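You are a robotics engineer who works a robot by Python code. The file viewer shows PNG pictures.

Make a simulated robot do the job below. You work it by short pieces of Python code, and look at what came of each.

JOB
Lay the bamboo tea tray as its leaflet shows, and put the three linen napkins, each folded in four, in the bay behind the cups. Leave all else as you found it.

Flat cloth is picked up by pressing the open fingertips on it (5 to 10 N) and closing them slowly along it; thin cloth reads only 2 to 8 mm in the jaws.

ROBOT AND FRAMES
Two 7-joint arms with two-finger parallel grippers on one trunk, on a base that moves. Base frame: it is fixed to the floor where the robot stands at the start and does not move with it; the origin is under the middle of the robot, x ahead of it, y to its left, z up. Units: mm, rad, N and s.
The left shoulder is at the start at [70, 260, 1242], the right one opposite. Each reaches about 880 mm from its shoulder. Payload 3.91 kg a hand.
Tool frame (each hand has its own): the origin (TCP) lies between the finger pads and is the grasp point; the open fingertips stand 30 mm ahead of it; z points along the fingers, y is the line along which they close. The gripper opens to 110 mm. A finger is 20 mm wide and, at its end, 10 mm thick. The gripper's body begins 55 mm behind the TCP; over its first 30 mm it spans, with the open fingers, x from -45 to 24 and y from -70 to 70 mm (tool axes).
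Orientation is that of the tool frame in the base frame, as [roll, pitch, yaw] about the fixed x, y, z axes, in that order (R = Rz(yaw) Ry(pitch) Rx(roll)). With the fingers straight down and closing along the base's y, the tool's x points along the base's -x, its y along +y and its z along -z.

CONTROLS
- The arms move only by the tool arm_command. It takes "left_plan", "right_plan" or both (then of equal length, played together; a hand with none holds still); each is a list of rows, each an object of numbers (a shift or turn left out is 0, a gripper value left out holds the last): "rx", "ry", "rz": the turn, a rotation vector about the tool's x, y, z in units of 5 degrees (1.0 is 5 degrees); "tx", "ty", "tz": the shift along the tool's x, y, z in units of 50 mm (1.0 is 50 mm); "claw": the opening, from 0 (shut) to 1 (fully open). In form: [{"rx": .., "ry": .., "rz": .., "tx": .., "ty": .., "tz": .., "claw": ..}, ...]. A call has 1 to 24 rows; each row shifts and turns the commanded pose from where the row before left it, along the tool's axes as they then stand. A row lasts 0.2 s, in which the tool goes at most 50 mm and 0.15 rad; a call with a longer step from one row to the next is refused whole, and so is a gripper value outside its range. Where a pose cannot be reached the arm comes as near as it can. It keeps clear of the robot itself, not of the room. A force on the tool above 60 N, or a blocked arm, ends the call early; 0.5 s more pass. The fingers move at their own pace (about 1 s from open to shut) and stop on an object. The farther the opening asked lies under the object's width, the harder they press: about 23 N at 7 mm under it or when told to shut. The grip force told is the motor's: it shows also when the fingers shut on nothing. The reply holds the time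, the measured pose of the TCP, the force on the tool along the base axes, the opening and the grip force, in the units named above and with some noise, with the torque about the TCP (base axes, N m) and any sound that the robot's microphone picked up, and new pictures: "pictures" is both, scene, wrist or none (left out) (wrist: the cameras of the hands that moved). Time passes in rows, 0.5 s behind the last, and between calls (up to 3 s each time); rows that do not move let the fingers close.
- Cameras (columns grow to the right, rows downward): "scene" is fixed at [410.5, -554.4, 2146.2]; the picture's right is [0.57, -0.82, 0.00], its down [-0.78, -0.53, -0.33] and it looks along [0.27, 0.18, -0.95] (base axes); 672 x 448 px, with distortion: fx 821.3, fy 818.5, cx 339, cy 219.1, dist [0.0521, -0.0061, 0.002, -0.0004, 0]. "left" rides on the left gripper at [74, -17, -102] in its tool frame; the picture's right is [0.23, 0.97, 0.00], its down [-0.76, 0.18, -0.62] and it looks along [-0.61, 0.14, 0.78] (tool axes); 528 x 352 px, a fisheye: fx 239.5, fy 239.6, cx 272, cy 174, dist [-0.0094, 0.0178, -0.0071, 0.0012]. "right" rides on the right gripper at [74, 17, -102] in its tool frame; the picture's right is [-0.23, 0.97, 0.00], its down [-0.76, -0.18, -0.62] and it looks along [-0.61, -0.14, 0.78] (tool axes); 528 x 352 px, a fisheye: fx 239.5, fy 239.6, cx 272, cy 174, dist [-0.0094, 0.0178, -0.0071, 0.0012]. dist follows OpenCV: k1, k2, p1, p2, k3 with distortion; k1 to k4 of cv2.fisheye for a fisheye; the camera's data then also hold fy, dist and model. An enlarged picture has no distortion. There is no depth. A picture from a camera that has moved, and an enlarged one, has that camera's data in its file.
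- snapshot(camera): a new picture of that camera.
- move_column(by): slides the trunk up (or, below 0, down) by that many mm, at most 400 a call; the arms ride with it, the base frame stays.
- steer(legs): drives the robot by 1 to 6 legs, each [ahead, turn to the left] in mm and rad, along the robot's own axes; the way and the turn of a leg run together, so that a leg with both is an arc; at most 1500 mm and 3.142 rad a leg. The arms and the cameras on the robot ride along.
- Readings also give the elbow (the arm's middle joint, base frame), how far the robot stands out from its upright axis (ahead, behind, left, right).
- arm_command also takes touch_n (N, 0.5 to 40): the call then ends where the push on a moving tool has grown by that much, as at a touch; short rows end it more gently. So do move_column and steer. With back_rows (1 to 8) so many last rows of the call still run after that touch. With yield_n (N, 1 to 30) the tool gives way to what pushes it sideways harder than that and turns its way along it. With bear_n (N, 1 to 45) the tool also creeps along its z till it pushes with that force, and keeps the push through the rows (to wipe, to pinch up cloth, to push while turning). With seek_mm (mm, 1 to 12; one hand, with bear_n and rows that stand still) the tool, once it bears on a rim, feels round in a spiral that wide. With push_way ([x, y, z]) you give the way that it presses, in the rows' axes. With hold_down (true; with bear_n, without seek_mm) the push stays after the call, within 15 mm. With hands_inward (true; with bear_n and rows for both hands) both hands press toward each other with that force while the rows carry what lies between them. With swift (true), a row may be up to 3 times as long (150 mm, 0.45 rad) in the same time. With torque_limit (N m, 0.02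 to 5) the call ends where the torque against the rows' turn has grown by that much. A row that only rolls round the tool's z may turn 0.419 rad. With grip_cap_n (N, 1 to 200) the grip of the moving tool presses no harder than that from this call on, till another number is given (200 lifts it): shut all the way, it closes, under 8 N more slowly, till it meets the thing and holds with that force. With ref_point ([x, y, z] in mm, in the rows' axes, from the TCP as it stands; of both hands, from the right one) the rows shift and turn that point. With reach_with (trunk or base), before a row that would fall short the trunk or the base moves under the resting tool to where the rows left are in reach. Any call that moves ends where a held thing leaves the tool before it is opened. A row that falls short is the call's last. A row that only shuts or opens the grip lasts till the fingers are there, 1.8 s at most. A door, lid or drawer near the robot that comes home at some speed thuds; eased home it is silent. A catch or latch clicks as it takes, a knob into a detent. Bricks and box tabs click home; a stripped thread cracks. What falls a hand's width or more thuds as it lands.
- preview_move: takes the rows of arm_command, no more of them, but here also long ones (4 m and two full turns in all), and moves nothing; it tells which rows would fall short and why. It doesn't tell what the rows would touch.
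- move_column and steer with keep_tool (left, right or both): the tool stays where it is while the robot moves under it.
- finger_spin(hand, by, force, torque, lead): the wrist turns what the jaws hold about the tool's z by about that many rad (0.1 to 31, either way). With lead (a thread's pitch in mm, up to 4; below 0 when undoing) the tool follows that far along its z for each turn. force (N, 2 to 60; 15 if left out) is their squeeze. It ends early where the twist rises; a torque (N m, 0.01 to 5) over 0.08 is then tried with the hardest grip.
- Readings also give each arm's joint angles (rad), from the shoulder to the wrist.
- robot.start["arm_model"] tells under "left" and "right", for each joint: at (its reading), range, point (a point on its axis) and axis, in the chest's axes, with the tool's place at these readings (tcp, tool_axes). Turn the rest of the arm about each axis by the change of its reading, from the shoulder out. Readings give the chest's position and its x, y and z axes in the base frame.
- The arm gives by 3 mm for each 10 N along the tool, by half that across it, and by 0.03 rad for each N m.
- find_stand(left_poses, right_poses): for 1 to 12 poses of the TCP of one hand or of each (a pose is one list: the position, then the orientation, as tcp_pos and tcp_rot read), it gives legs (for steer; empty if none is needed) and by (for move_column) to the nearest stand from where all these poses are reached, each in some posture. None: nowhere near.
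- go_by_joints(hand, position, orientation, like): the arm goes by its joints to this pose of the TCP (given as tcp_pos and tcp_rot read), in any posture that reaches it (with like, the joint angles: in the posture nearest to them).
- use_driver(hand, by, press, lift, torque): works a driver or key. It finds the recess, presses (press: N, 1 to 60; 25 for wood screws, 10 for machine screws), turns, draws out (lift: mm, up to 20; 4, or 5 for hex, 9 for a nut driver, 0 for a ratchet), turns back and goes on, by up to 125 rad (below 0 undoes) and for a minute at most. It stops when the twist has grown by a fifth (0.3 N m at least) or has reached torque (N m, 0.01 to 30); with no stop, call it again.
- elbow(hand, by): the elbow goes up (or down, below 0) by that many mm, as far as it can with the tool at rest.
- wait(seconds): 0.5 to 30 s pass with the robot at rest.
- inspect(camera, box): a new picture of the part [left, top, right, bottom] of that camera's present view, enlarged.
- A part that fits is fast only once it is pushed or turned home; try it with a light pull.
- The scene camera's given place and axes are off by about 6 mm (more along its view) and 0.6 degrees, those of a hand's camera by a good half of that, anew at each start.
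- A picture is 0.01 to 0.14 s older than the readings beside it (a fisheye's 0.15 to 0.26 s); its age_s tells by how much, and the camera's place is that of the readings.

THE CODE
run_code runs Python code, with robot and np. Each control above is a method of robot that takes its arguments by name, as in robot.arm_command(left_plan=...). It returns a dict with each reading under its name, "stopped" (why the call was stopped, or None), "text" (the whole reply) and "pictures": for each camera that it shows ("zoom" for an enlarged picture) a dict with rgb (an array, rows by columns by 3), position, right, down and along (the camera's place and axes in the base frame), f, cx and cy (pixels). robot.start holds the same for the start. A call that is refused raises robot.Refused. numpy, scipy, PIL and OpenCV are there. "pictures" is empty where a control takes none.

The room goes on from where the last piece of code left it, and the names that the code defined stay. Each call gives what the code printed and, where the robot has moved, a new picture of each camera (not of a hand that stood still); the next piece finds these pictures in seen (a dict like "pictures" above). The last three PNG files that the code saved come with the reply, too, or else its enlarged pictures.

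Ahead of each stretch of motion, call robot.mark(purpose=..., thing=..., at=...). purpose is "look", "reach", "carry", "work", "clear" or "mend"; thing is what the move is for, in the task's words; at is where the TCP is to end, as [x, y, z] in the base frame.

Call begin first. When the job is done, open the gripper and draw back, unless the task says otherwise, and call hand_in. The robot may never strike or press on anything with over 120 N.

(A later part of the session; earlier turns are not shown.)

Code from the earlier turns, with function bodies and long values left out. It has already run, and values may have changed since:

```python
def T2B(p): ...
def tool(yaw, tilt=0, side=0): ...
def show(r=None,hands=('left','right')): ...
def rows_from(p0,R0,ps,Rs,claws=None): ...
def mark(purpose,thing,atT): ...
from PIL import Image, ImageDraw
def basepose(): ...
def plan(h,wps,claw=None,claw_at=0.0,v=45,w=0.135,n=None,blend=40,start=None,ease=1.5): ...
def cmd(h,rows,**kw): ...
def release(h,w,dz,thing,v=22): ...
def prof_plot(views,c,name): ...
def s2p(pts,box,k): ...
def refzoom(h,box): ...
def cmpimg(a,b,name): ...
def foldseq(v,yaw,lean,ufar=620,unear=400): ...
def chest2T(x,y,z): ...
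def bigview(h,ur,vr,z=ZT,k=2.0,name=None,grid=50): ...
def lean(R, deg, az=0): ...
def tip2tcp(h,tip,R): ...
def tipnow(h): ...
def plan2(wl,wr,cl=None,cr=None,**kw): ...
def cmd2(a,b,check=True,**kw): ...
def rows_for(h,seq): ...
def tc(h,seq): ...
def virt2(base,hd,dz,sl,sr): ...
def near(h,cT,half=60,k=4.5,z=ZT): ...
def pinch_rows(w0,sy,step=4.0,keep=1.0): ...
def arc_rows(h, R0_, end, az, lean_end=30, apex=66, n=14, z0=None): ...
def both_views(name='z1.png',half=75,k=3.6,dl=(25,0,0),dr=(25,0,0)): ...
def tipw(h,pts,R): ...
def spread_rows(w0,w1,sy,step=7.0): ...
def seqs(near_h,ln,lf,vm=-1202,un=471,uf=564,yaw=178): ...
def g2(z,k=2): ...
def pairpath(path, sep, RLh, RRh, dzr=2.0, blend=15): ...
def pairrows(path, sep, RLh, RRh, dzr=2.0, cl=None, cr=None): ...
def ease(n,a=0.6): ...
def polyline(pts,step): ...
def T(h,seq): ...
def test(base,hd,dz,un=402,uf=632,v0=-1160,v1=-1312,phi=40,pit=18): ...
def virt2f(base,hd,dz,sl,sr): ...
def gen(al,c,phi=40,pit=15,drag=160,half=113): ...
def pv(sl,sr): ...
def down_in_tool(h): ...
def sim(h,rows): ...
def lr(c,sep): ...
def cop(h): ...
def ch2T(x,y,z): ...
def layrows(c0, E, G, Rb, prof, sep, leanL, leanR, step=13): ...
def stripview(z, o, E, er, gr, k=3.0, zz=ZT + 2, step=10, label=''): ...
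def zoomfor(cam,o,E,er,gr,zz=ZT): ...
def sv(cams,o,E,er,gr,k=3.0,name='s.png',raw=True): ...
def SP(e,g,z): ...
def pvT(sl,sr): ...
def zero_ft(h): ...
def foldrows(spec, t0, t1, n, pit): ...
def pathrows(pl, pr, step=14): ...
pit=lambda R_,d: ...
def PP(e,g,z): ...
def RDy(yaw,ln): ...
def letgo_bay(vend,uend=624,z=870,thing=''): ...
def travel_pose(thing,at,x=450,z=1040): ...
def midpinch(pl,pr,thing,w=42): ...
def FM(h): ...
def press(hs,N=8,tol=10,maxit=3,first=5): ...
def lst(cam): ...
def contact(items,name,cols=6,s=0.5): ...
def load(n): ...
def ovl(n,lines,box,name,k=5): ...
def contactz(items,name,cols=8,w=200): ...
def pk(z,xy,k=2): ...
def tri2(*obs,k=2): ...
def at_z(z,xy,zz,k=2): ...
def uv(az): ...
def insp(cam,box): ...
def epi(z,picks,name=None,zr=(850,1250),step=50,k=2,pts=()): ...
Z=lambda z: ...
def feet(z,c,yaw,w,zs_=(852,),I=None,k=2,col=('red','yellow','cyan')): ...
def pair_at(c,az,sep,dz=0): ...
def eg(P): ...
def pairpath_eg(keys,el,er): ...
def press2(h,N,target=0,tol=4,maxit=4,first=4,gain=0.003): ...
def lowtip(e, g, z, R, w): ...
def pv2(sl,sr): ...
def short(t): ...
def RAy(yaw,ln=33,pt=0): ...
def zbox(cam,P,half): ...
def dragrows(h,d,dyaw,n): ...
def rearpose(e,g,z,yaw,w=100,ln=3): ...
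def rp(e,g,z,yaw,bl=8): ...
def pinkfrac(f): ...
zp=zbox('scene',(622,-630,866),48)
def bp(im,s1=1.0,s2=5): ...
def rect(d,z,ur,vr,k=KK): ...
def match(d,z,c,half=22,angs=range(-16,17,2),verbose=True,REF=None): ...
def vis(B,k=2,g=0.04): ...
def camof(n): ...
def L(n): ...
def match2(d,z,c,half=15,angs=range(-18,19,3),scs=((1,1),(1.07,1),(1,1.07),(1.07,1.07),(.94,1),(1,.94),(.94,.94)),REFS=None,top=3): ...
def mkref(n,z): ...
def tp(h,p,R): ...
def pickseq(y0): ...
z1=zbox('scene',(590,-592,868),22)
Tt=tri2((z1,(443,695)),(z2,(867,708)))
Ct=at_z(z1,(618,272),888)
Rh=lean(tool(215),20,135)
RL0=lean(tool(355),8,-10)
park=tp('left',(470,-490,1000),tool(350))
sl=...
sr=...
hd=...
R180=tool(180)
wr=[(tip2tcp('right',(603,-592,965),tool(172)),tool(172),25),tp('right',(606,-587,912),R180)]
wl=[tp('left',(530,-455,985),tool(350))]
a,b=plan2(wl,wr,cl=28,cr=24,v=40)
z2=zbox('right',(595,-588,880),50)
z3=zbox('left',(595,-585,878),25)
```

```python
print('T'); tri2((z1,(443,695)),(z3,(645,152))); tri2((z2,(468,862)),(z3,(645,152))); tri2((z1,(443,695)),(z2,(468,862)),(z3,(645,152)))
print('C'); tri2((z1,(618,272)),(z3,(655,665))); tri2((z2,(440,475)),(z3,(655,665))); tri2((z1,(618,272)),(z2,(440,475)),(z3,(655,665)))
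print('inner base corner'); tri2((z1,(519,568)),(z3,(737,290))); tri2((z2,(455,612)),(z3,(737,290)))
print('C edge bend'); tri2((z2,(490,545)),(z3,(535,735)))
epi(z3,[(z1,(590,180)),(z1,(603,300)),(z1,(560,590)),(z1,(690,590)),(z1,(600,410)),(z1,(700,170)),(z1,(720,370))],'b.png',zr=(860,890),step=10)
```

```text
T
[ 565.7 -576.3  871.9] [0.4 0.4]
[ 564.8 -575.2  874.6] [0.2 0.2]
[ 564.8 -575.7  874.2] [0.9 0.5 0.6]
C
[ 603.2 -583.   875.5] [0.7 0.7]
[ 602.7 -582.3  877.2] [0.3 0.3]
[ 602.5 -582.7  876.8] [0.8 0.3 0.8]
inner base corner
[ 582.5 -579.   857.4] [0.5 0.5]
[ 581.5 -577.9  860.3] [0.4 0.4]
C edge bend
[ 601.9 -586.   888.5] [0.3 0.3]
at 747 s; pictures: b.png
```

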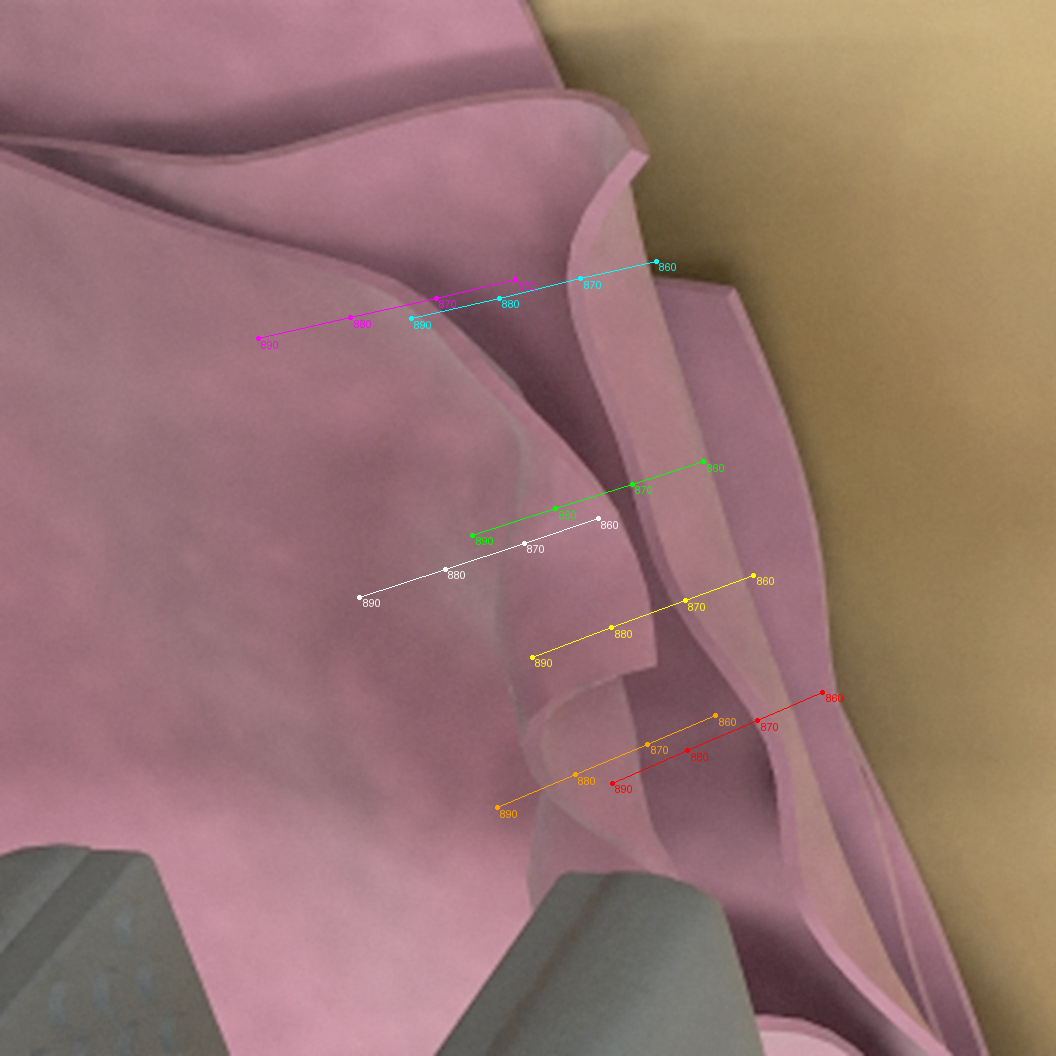

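```python
wr=[tp('right',(605,-586.5,875),R180)]
rows=plan('right',wr,v=12)+[dict(claw=0.0),{}]
r=cmd('right',rows); show(r,['right']); print(tipnow('right'))
z2=zbox('right',(600,-588,876),60); z3=zbox('left',(595,-585,874),28)
Image.fromarray(g2(z2)).save('a.png'); Image.fromarray(g2(z3)).save('b.png')
```

```text
t 749.3 stopped: None
right T [ 604.7 -587.2  903.6] yaw -179.8 z [0.002, 0.0, -1.0] F [ 0.2  0.1 -0.5] M [-0.02  0.03 -0.01] w 2.6 g 23.0 q [ 1.73 -0.11 -2.23  1.22 -0.97  0.37  0.26] elb [ 554. -800. 1278.]
  | right joints allow a turn about the tool's z of: [2.967, -3.491]
  | stops so far: 3, the hardest at 73 N
[ 604.89 -586.34  874.6 ]
at 749 s; pictures: scene, right, a.png, b.png
```

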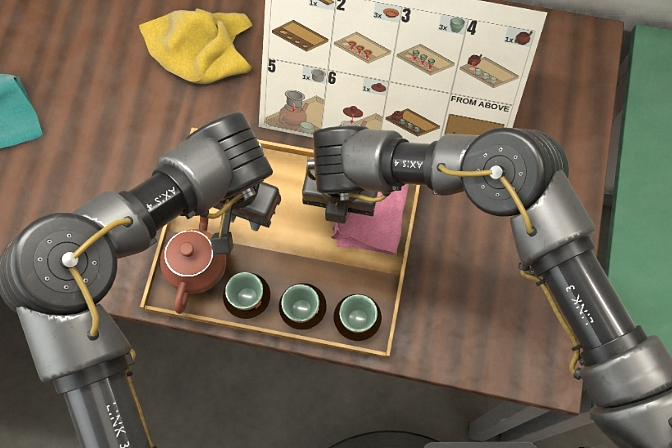

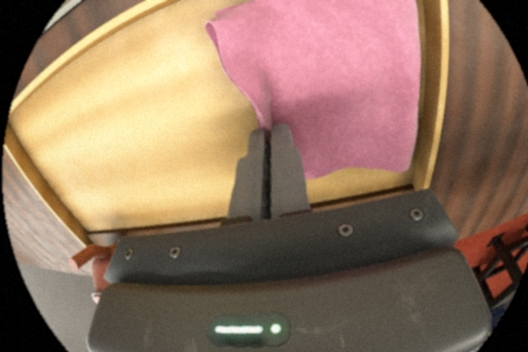

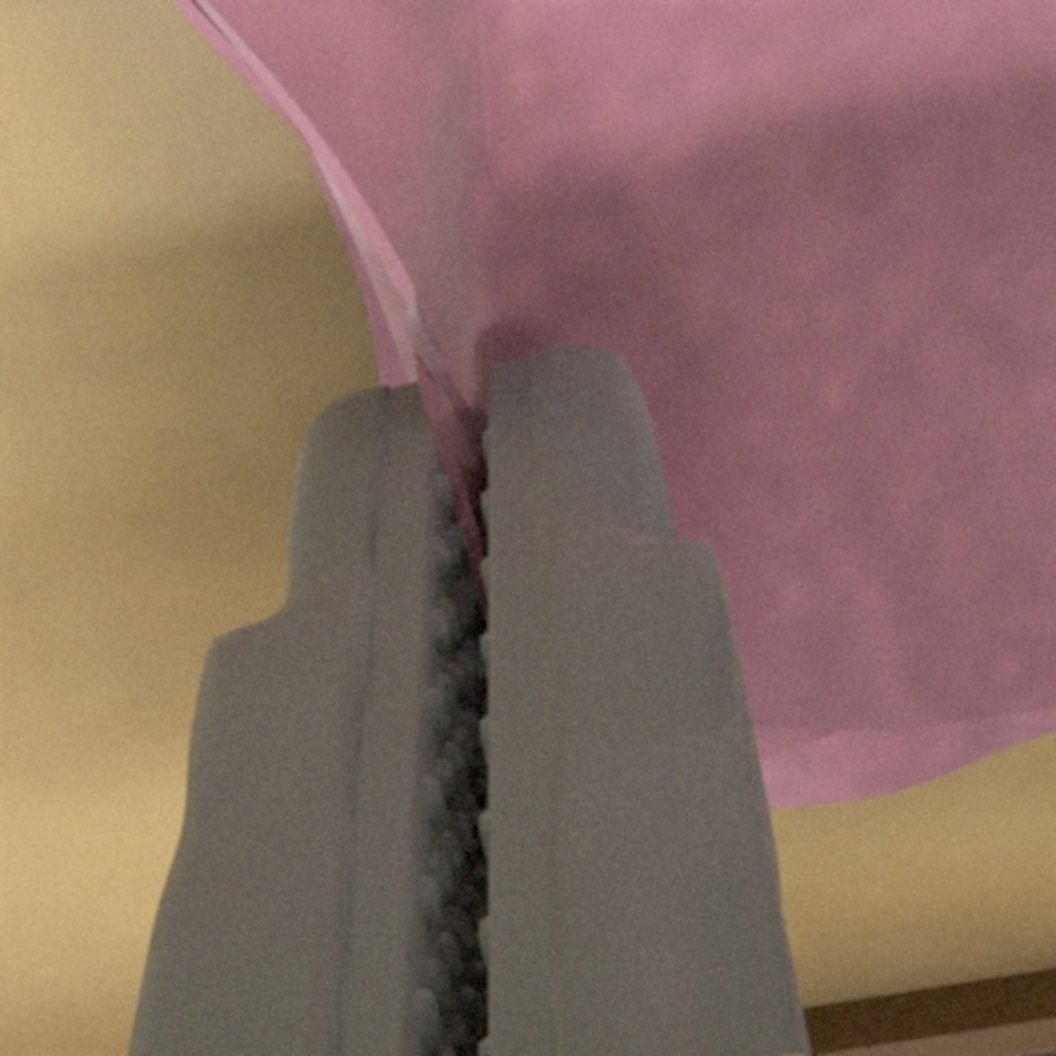

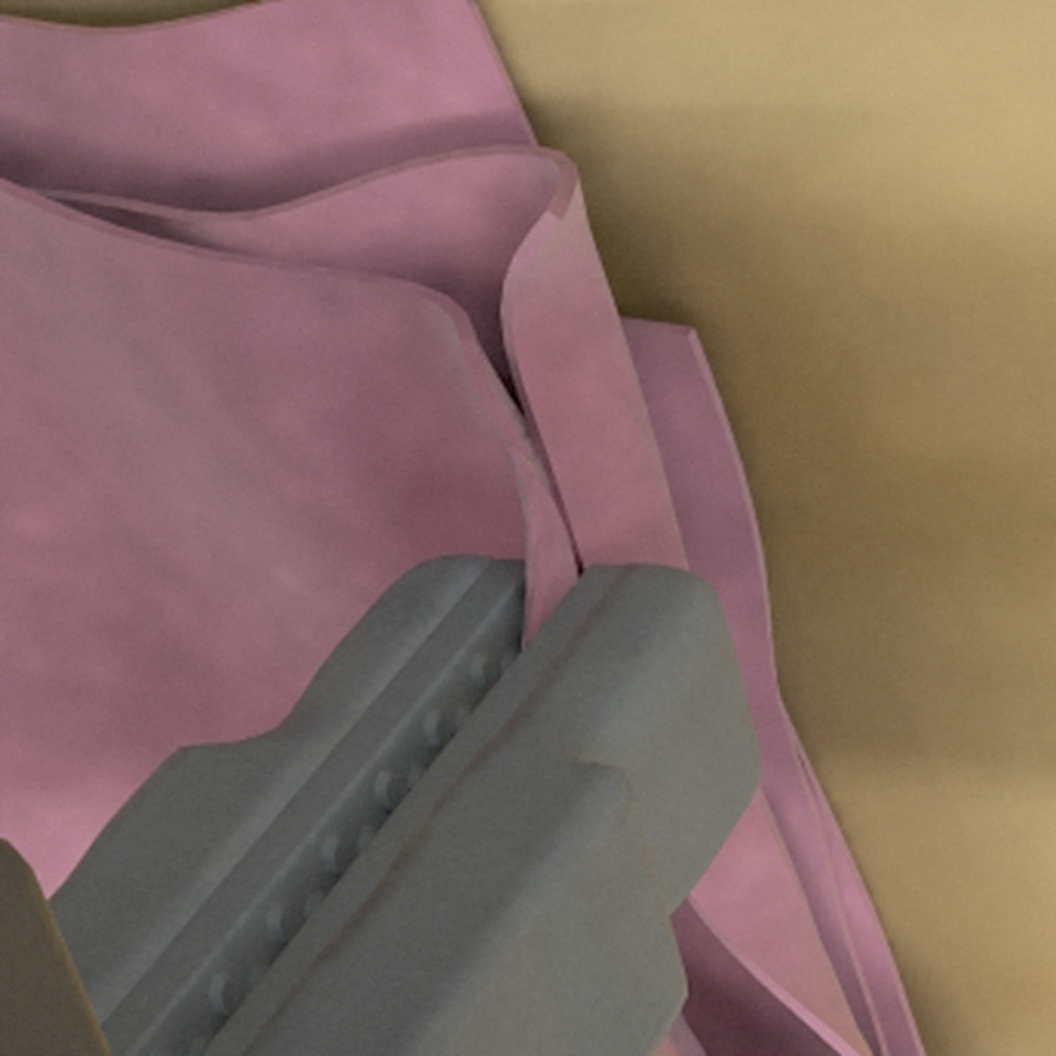

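```python
wr=[tp('right',(610,-597,903),tool(184))]
mark('carry','pink cloth',tip2tcp('right',(655,-665,935),Rh))
r=cmd('right',plan('right',wr,v=12)); show(r,['right']); print(tipnow('right'))
z3=zbox('left',(600,-590,878),40); z2=zbox('right',(600,-588,885),75)
Image.fromarray(g2(z2)).save('a.png'); Image.fromarray(g2(z3)).save('b.png')
```

```text
t 750.7 stopped: None
right T [ 610.1 -598.4  932. ] yaw -176.2 z [0.003, 0.002, -1.0] F [ 0.4  0.6 -0.1] M [-0.1   0.07 -0.03] w 2.6 g 22.2 q [ 1.79 -0.07 -2.22  1.29 -0.98  0.38  0.21] elb [ 559. -813. 1302.]
  | right joints allow a turn about the tool's z of: [2.967, -3.316]
  | stops so far: 3, the hardest at 73 N
[ 610.28 -597.56  903.  ]
at 751 s; pictures: scene, right, a.png, b.png
```

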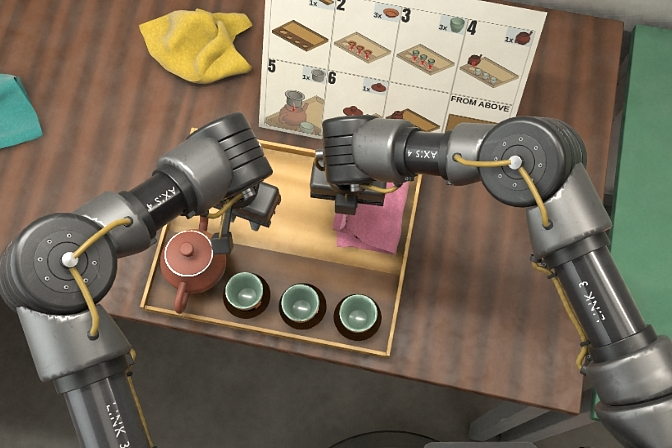

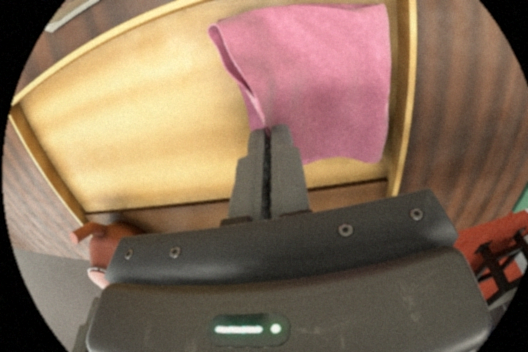

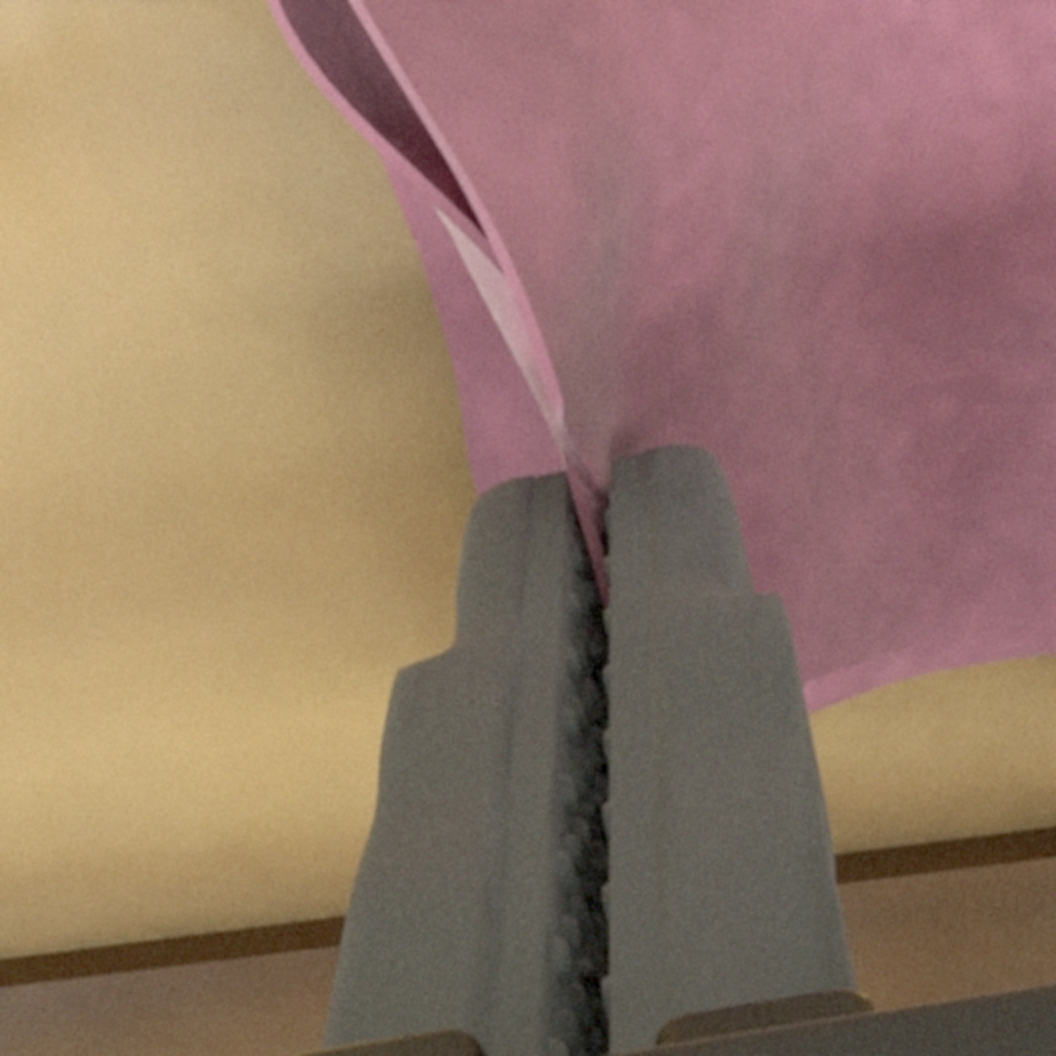

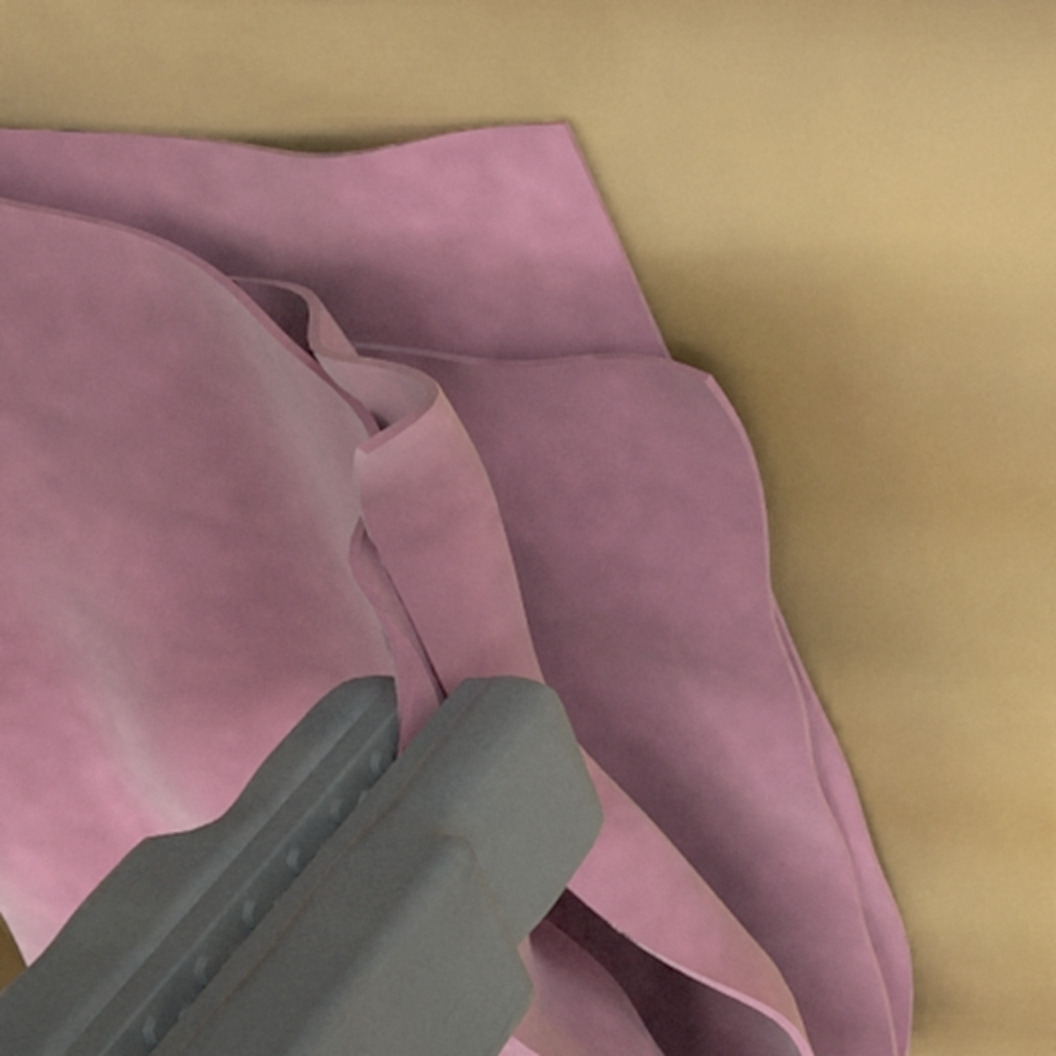

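```python
wr=[tp('right',(605,-587.5,877),R180)]
mark('mend','pink cloth',wr[-1][0])
rows=plan('right',wr,v=12)+[dict(claw=18/110),{}]
r=cmd('right',rows); show(r,['right']); print(tipnow('right'))
z3=zbox('left',(595,-585,874),28); z2=zbox('right',(600,-588,876),55)
Image.fromarray(g2(z2)).save('a.png'); Image.fromarray(g2(z3)).save('b.png')
```

```text
t 752.1 stopped: None
right T [ 604.8 -587.8  906.6] yaw 180.0 z [-0.0, -0.002, -1.0] F [ 0.4  0.1 -0.3] M [-0.02  0.04 -0.01] w 17.6 g 0.0 q [ 1.73 -0.1  -2.22  1.22 -0.98  0.37  0.26] elb [ 555. -800. 1279.]
  | right joints allow a turn about the tool's z of: [2.967, -3.491]
  | stops so far: 3, the hardest at 73 N
[ 604.86 -587.07  877.6 ]
at 752 s; pictures: scene, right, a.png, b.png
```

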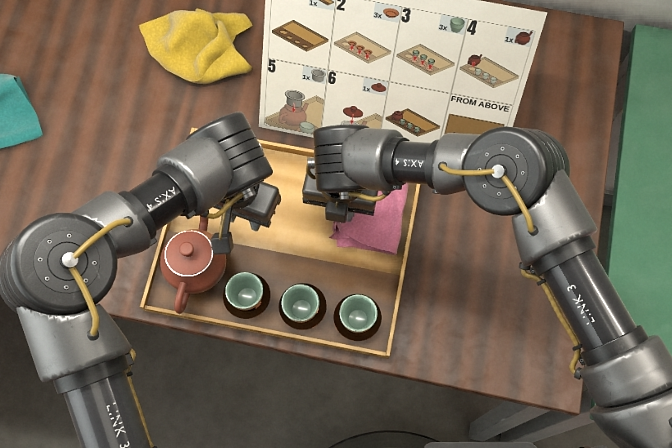

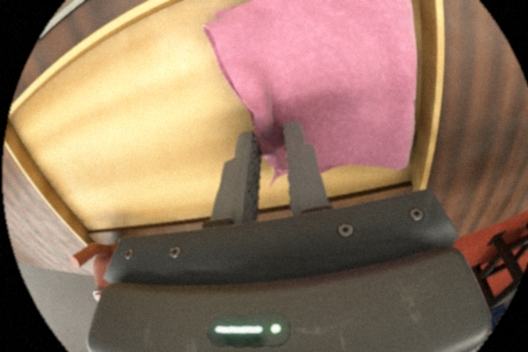

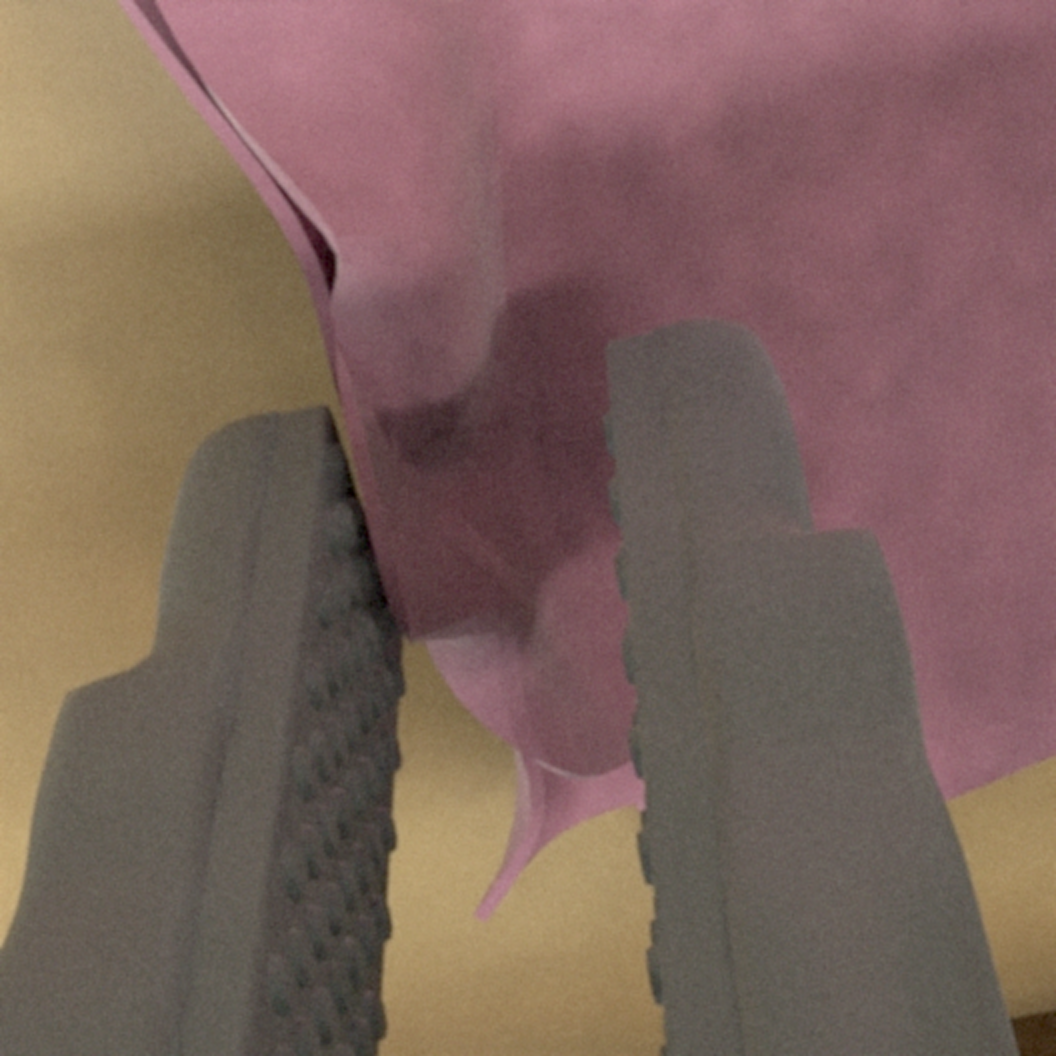

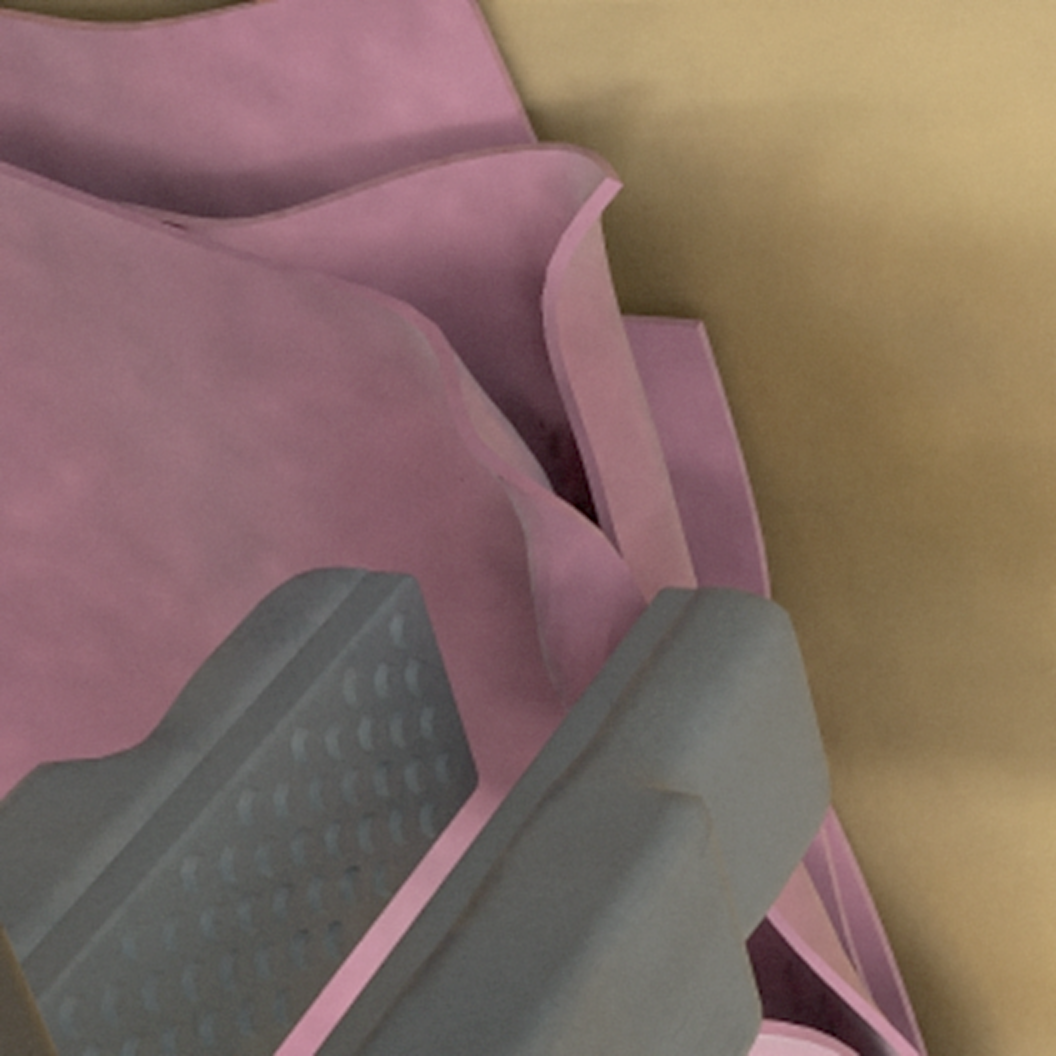

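```python
r=cmd('right',[dict(claw=0.0),{}]); print(r['right_grip_width'])
wr=[tp('right',(610,-597,903),tool(184))]
mark('carry','pink cloth',tip2tcp('right',(655,-665,935),Rh))
r=cmd('right',plan('right',wr,v=12)); show(r,['right']); print(tipnow('right'))
z3=zbox('left',(600,-590,878),40); z2=zbox('right',(600,-588,885),75)
Image.fromarray(g2(z2)).save('a.png'); Image.fromarray(g2(z3)).save('b.png')
```

```text
2.5
t 754.3 stopped: None
right T [ 610.2 -598.2  931.7] yaw -176.2 z [-0.0, 0.0, -1.0] F [ 0.6  0.3 -0.4] M [-0.06  0.08 -0.04] w 2.5 g 23.3 q [ 1.79 -0.07 -2.21  1.28 -0.99  0.39  0.2 ] elb [ 559. -813. 1300.]
  | right joints allow a turn about the tool's z of: [2.967, -3.316]
  | stops so far: 3, the hardest at 73 N
[ 610.28 -597.42  902.7 ]
at 754 s; pictures: scene, right, a.png, b.png
```

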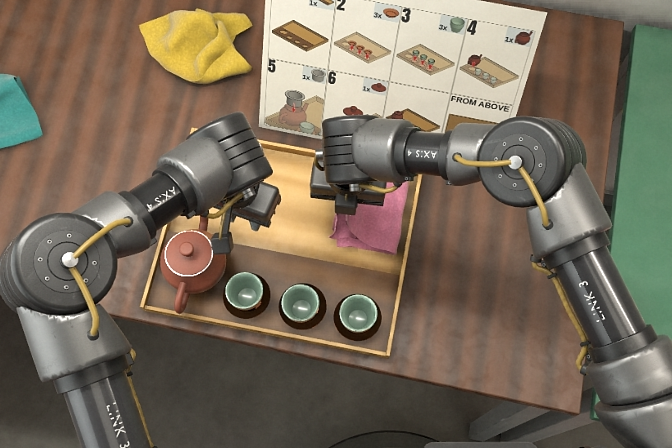

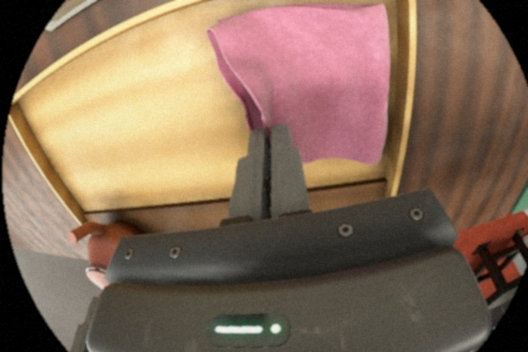

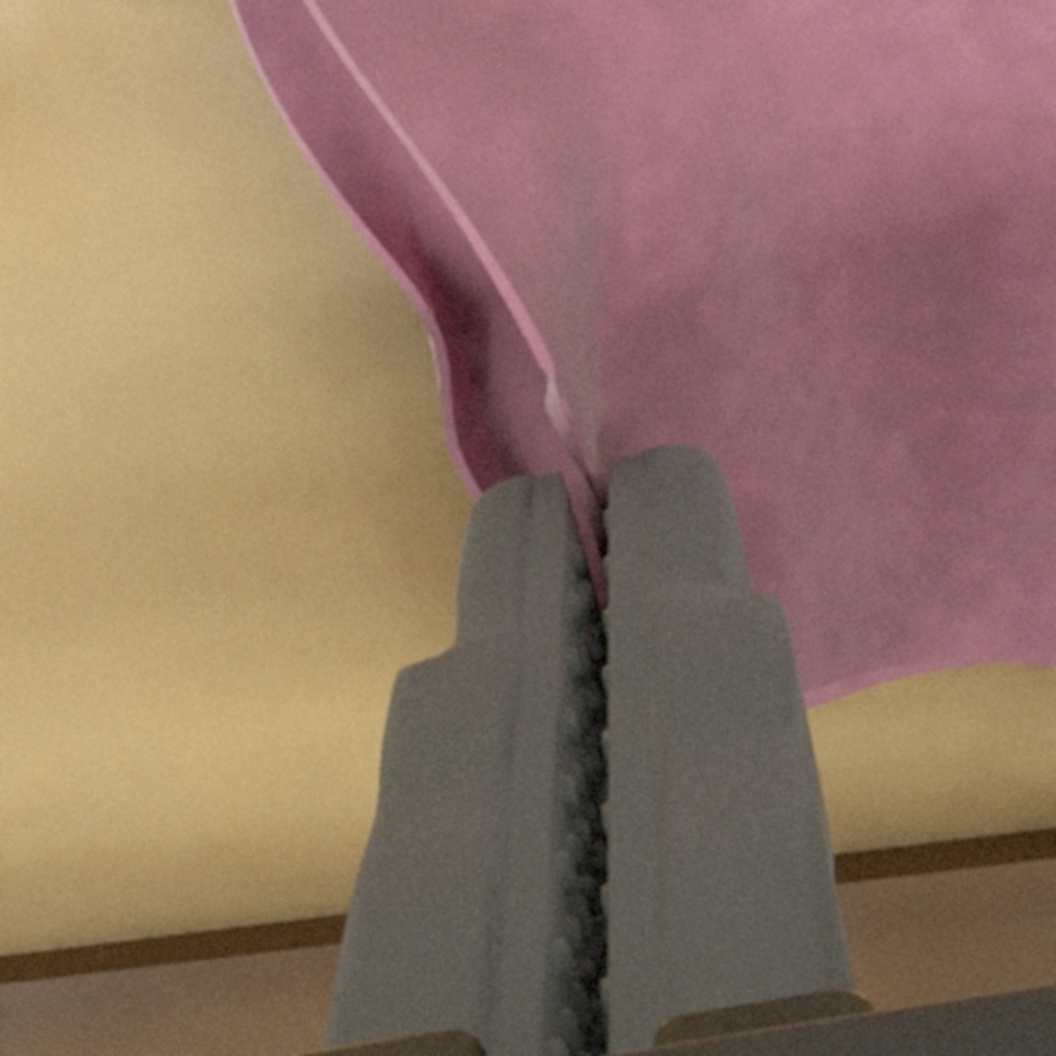

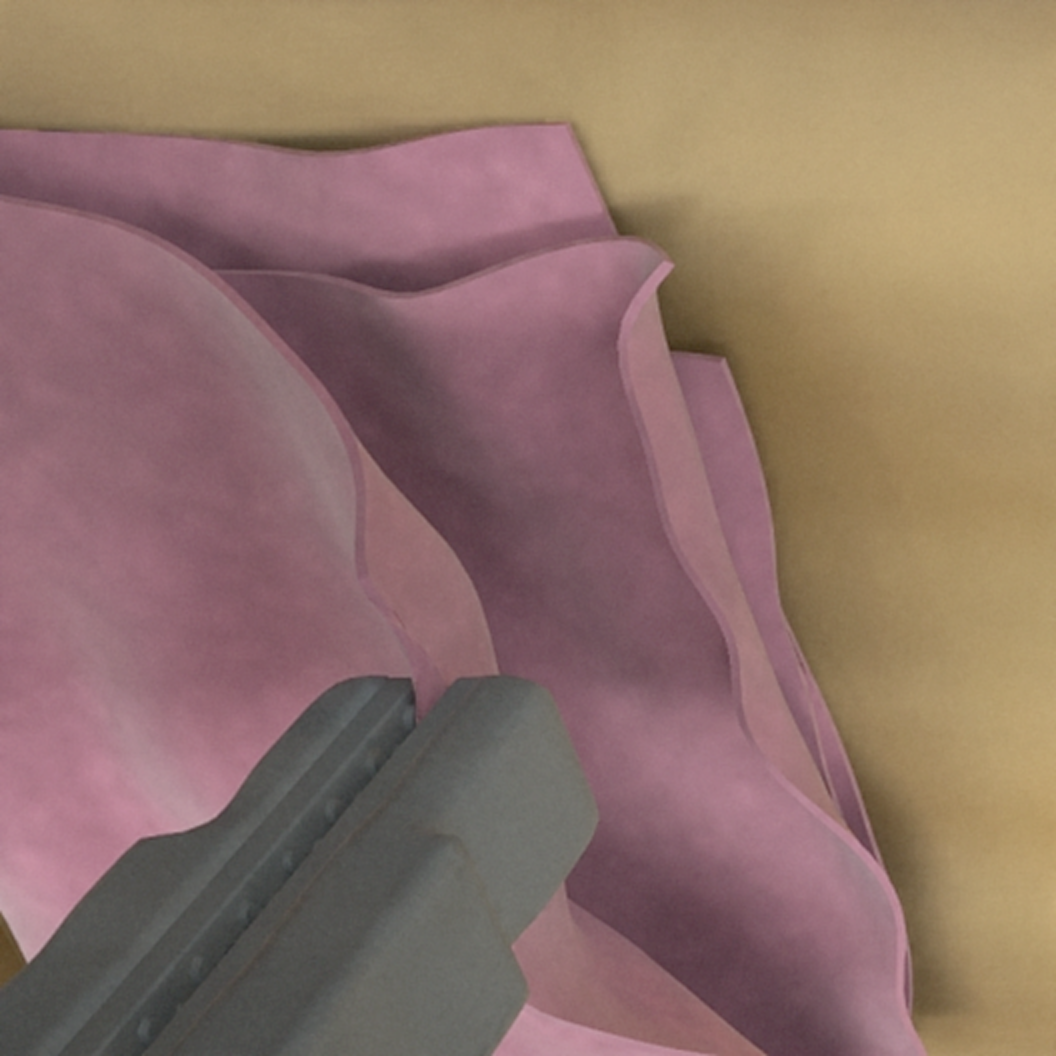

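```python
Rh=lean(tool(215),22,135); RL0=lean(tool(355),6,-5)
wr=[tp('right',(655,-652,918),Rh)]
wl=[(tip2tcp('left',(560,-530,950),RL0),RL0,20),tp('left',(574,-578,900),RL0)]
a,b=plan2(wl,wr,cl=24,v=22)
print(robot.preview_move(left_plan=a+rows_from(T2B(wl[-1][0]),RL0,[T2B(tip2tcp('left',(575,-582,865),RL0))],[RL0]),right_plan=b+[{}])['text'])
```

```text
every row is in reach
at 754 s; pictures: scene
```

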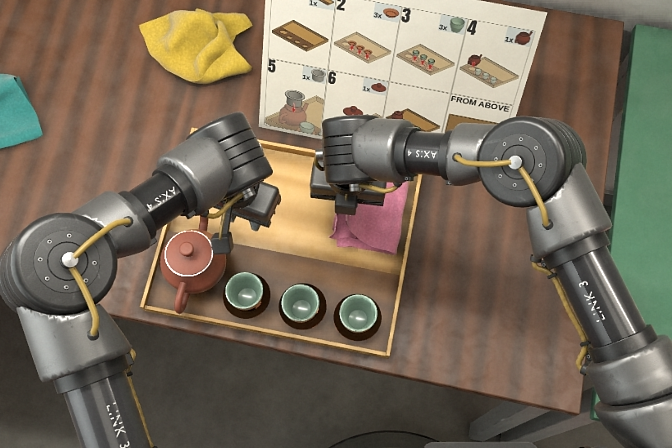

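```python
mark('reach','pink cloth',tip2tcp('left',(575,-582,865),RL0)); r=cmd2(a,b)
z3=zbox('left',(590,-595,868),60); z2=zbox('right',(590,-590,868),45)
feet(z3,(575,-582),355,24,zs_=(864,873)).save('a.png'); Image.fromarray(g2(z2)).save('b.png')
```

```text
t 756.6 stopped: None
left T [ 569.5 -577.2  929.7] yaw -5.1 z [0.101, -0.005, -0.995] F [ 0.5 -0.2 -0.6] M [0.01 0.05 0.  ] w 24.0 g 0.0 q [ 1.74 -0.05 -2.04  1.41 -1.07  0.15  2.52] elb [ 378. -430. 1284.]
right T [ 662.7 -660.2  944.8] yaw -145.8 z [-0.268, 0.268, -0.925] F [ 0.3 -0.   0.2] M [-0.02  0.05 -0.03] w 2.4 g 23.1 q [ 1.78  0.27 -2.23  1.32 -0.71  0.6  -0.51] elb [ 611. -929. 1294.]
  | left joints allow a turn about the tool's z of: [5.76, -0.698]
  | right joints allow a turn about the tool's z of: [3.84, -2.618]
  | stops so far: 3, the hardest at 73 N
at 757 s; pictures: scene, right, left, a.png, b.png
```

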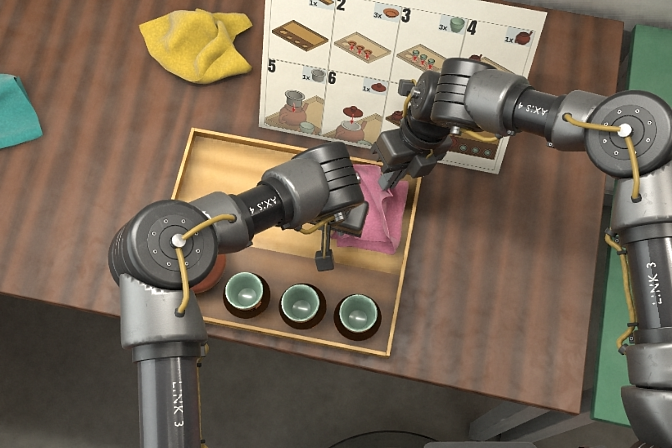

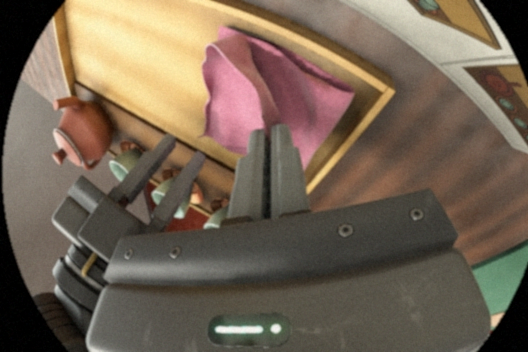

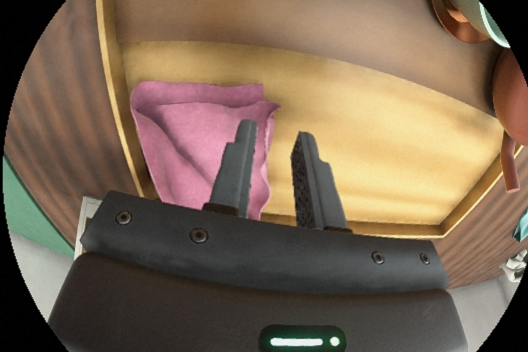

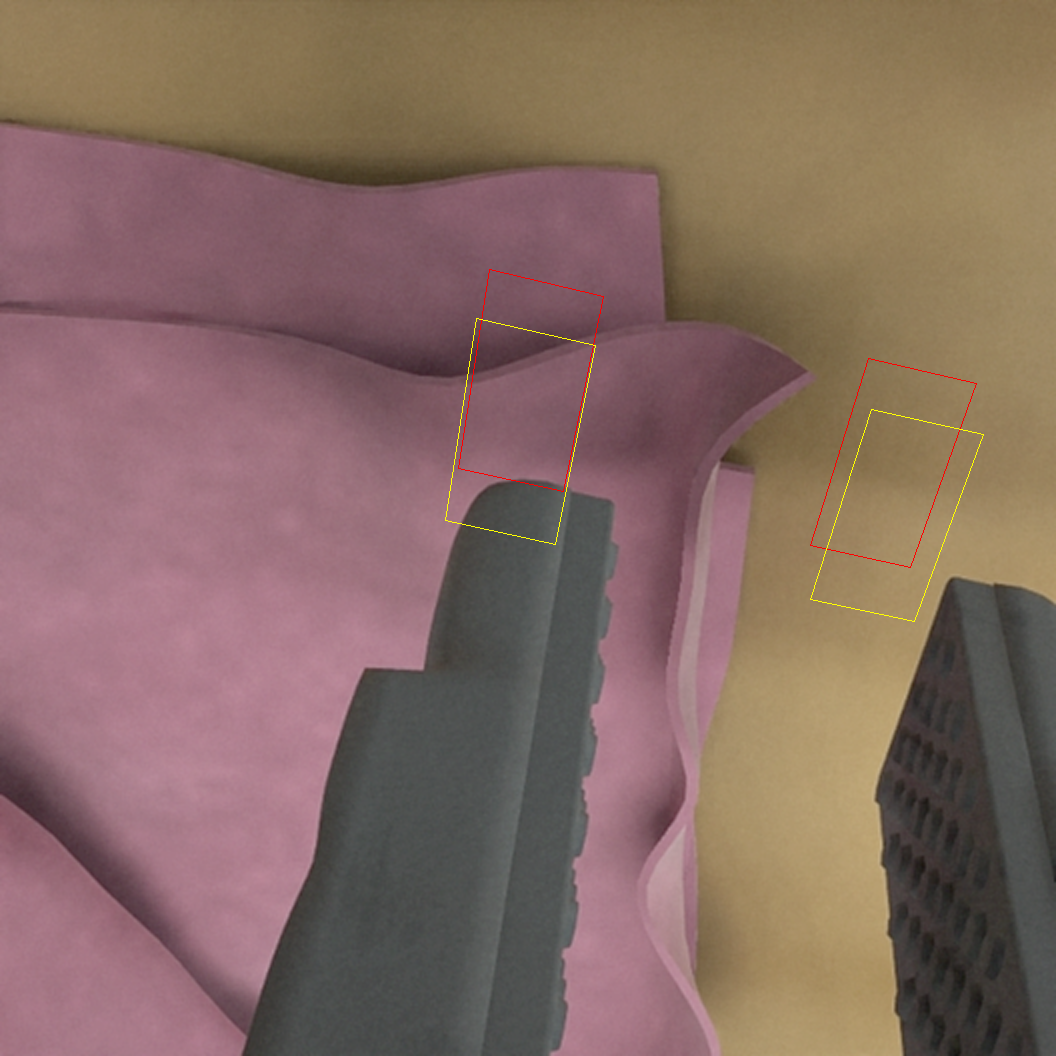

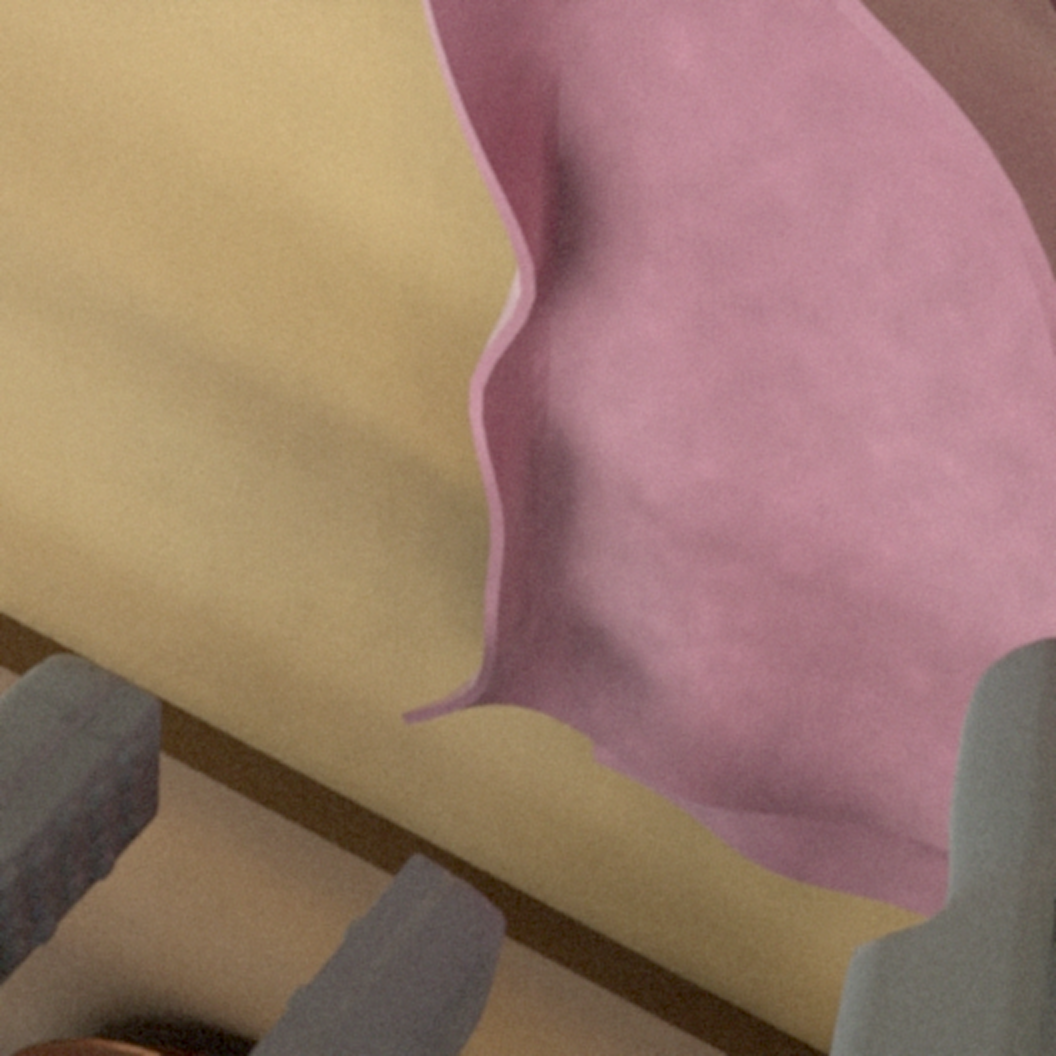

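```python
zq=zbox('left',(600,-620,868),90)
for c in ((595,-622),(600,-615)): match2(zq,868,c,half=12,angs=range(-24,25,3))
print(tri2((z3,(812,372)),(z2,(405,718))))
wl=[tp('left',(578,-582,864.8),RL0)]
rows=plan('left',wl,v=12)+[dict(claw=0.0),{}]
r=cmd('left',rows); show(r,['left']); print(tipnow('left'))
z3=zbox('left',(580,-585,868),60); z2=zbox('right',(590,-590,868),45)
Image.fromarray(g2(z3)).save('a.png'); Image.fromarray(g2(z2)).save('b.png')
```

```text
(595, -622) [(0.61, 0, 114, 642, -1263, 1.07, 1), (0.59, 1, 246, 642, -1257, 1, 0.94), (0.56, 0, 294, 525, -1293, 0.94, 0.94)]
(600, -615) [(0.55, 1, 246, 634, -1262, 1.07, 1.07), (0.55, 0, 294, 530, -1310, 1, 1.07), (0.52, 0, 114, 633, -1259, 1.07, 1.07)]
[ 563.8 -574.9  872.4] [0.2 0.2]
[ 563.79 -574.92  872.35]
t 759.0 stopped: None
left T [ 574.7 -580.9  894.3] yaw -5.1 z [0.102, -0.009, -0.995] F [ 0.5 -0.2 -0.5] M [0.02 0.05 0.  ] w 1.9 g 22.9 q [ 1.66 -0.08 -2.06  1.34 -1.04  0.12  2.48] elb [ 383. -438. 1256.]
  | left joints allow a turn about the tool's z of: [5.76, -0.698]
  | stops so far: 3, the hardest at 73 N
[ 578.73 -581.61  864.61]
at 759 s; pictures: scene, left, a.png, b.png
```

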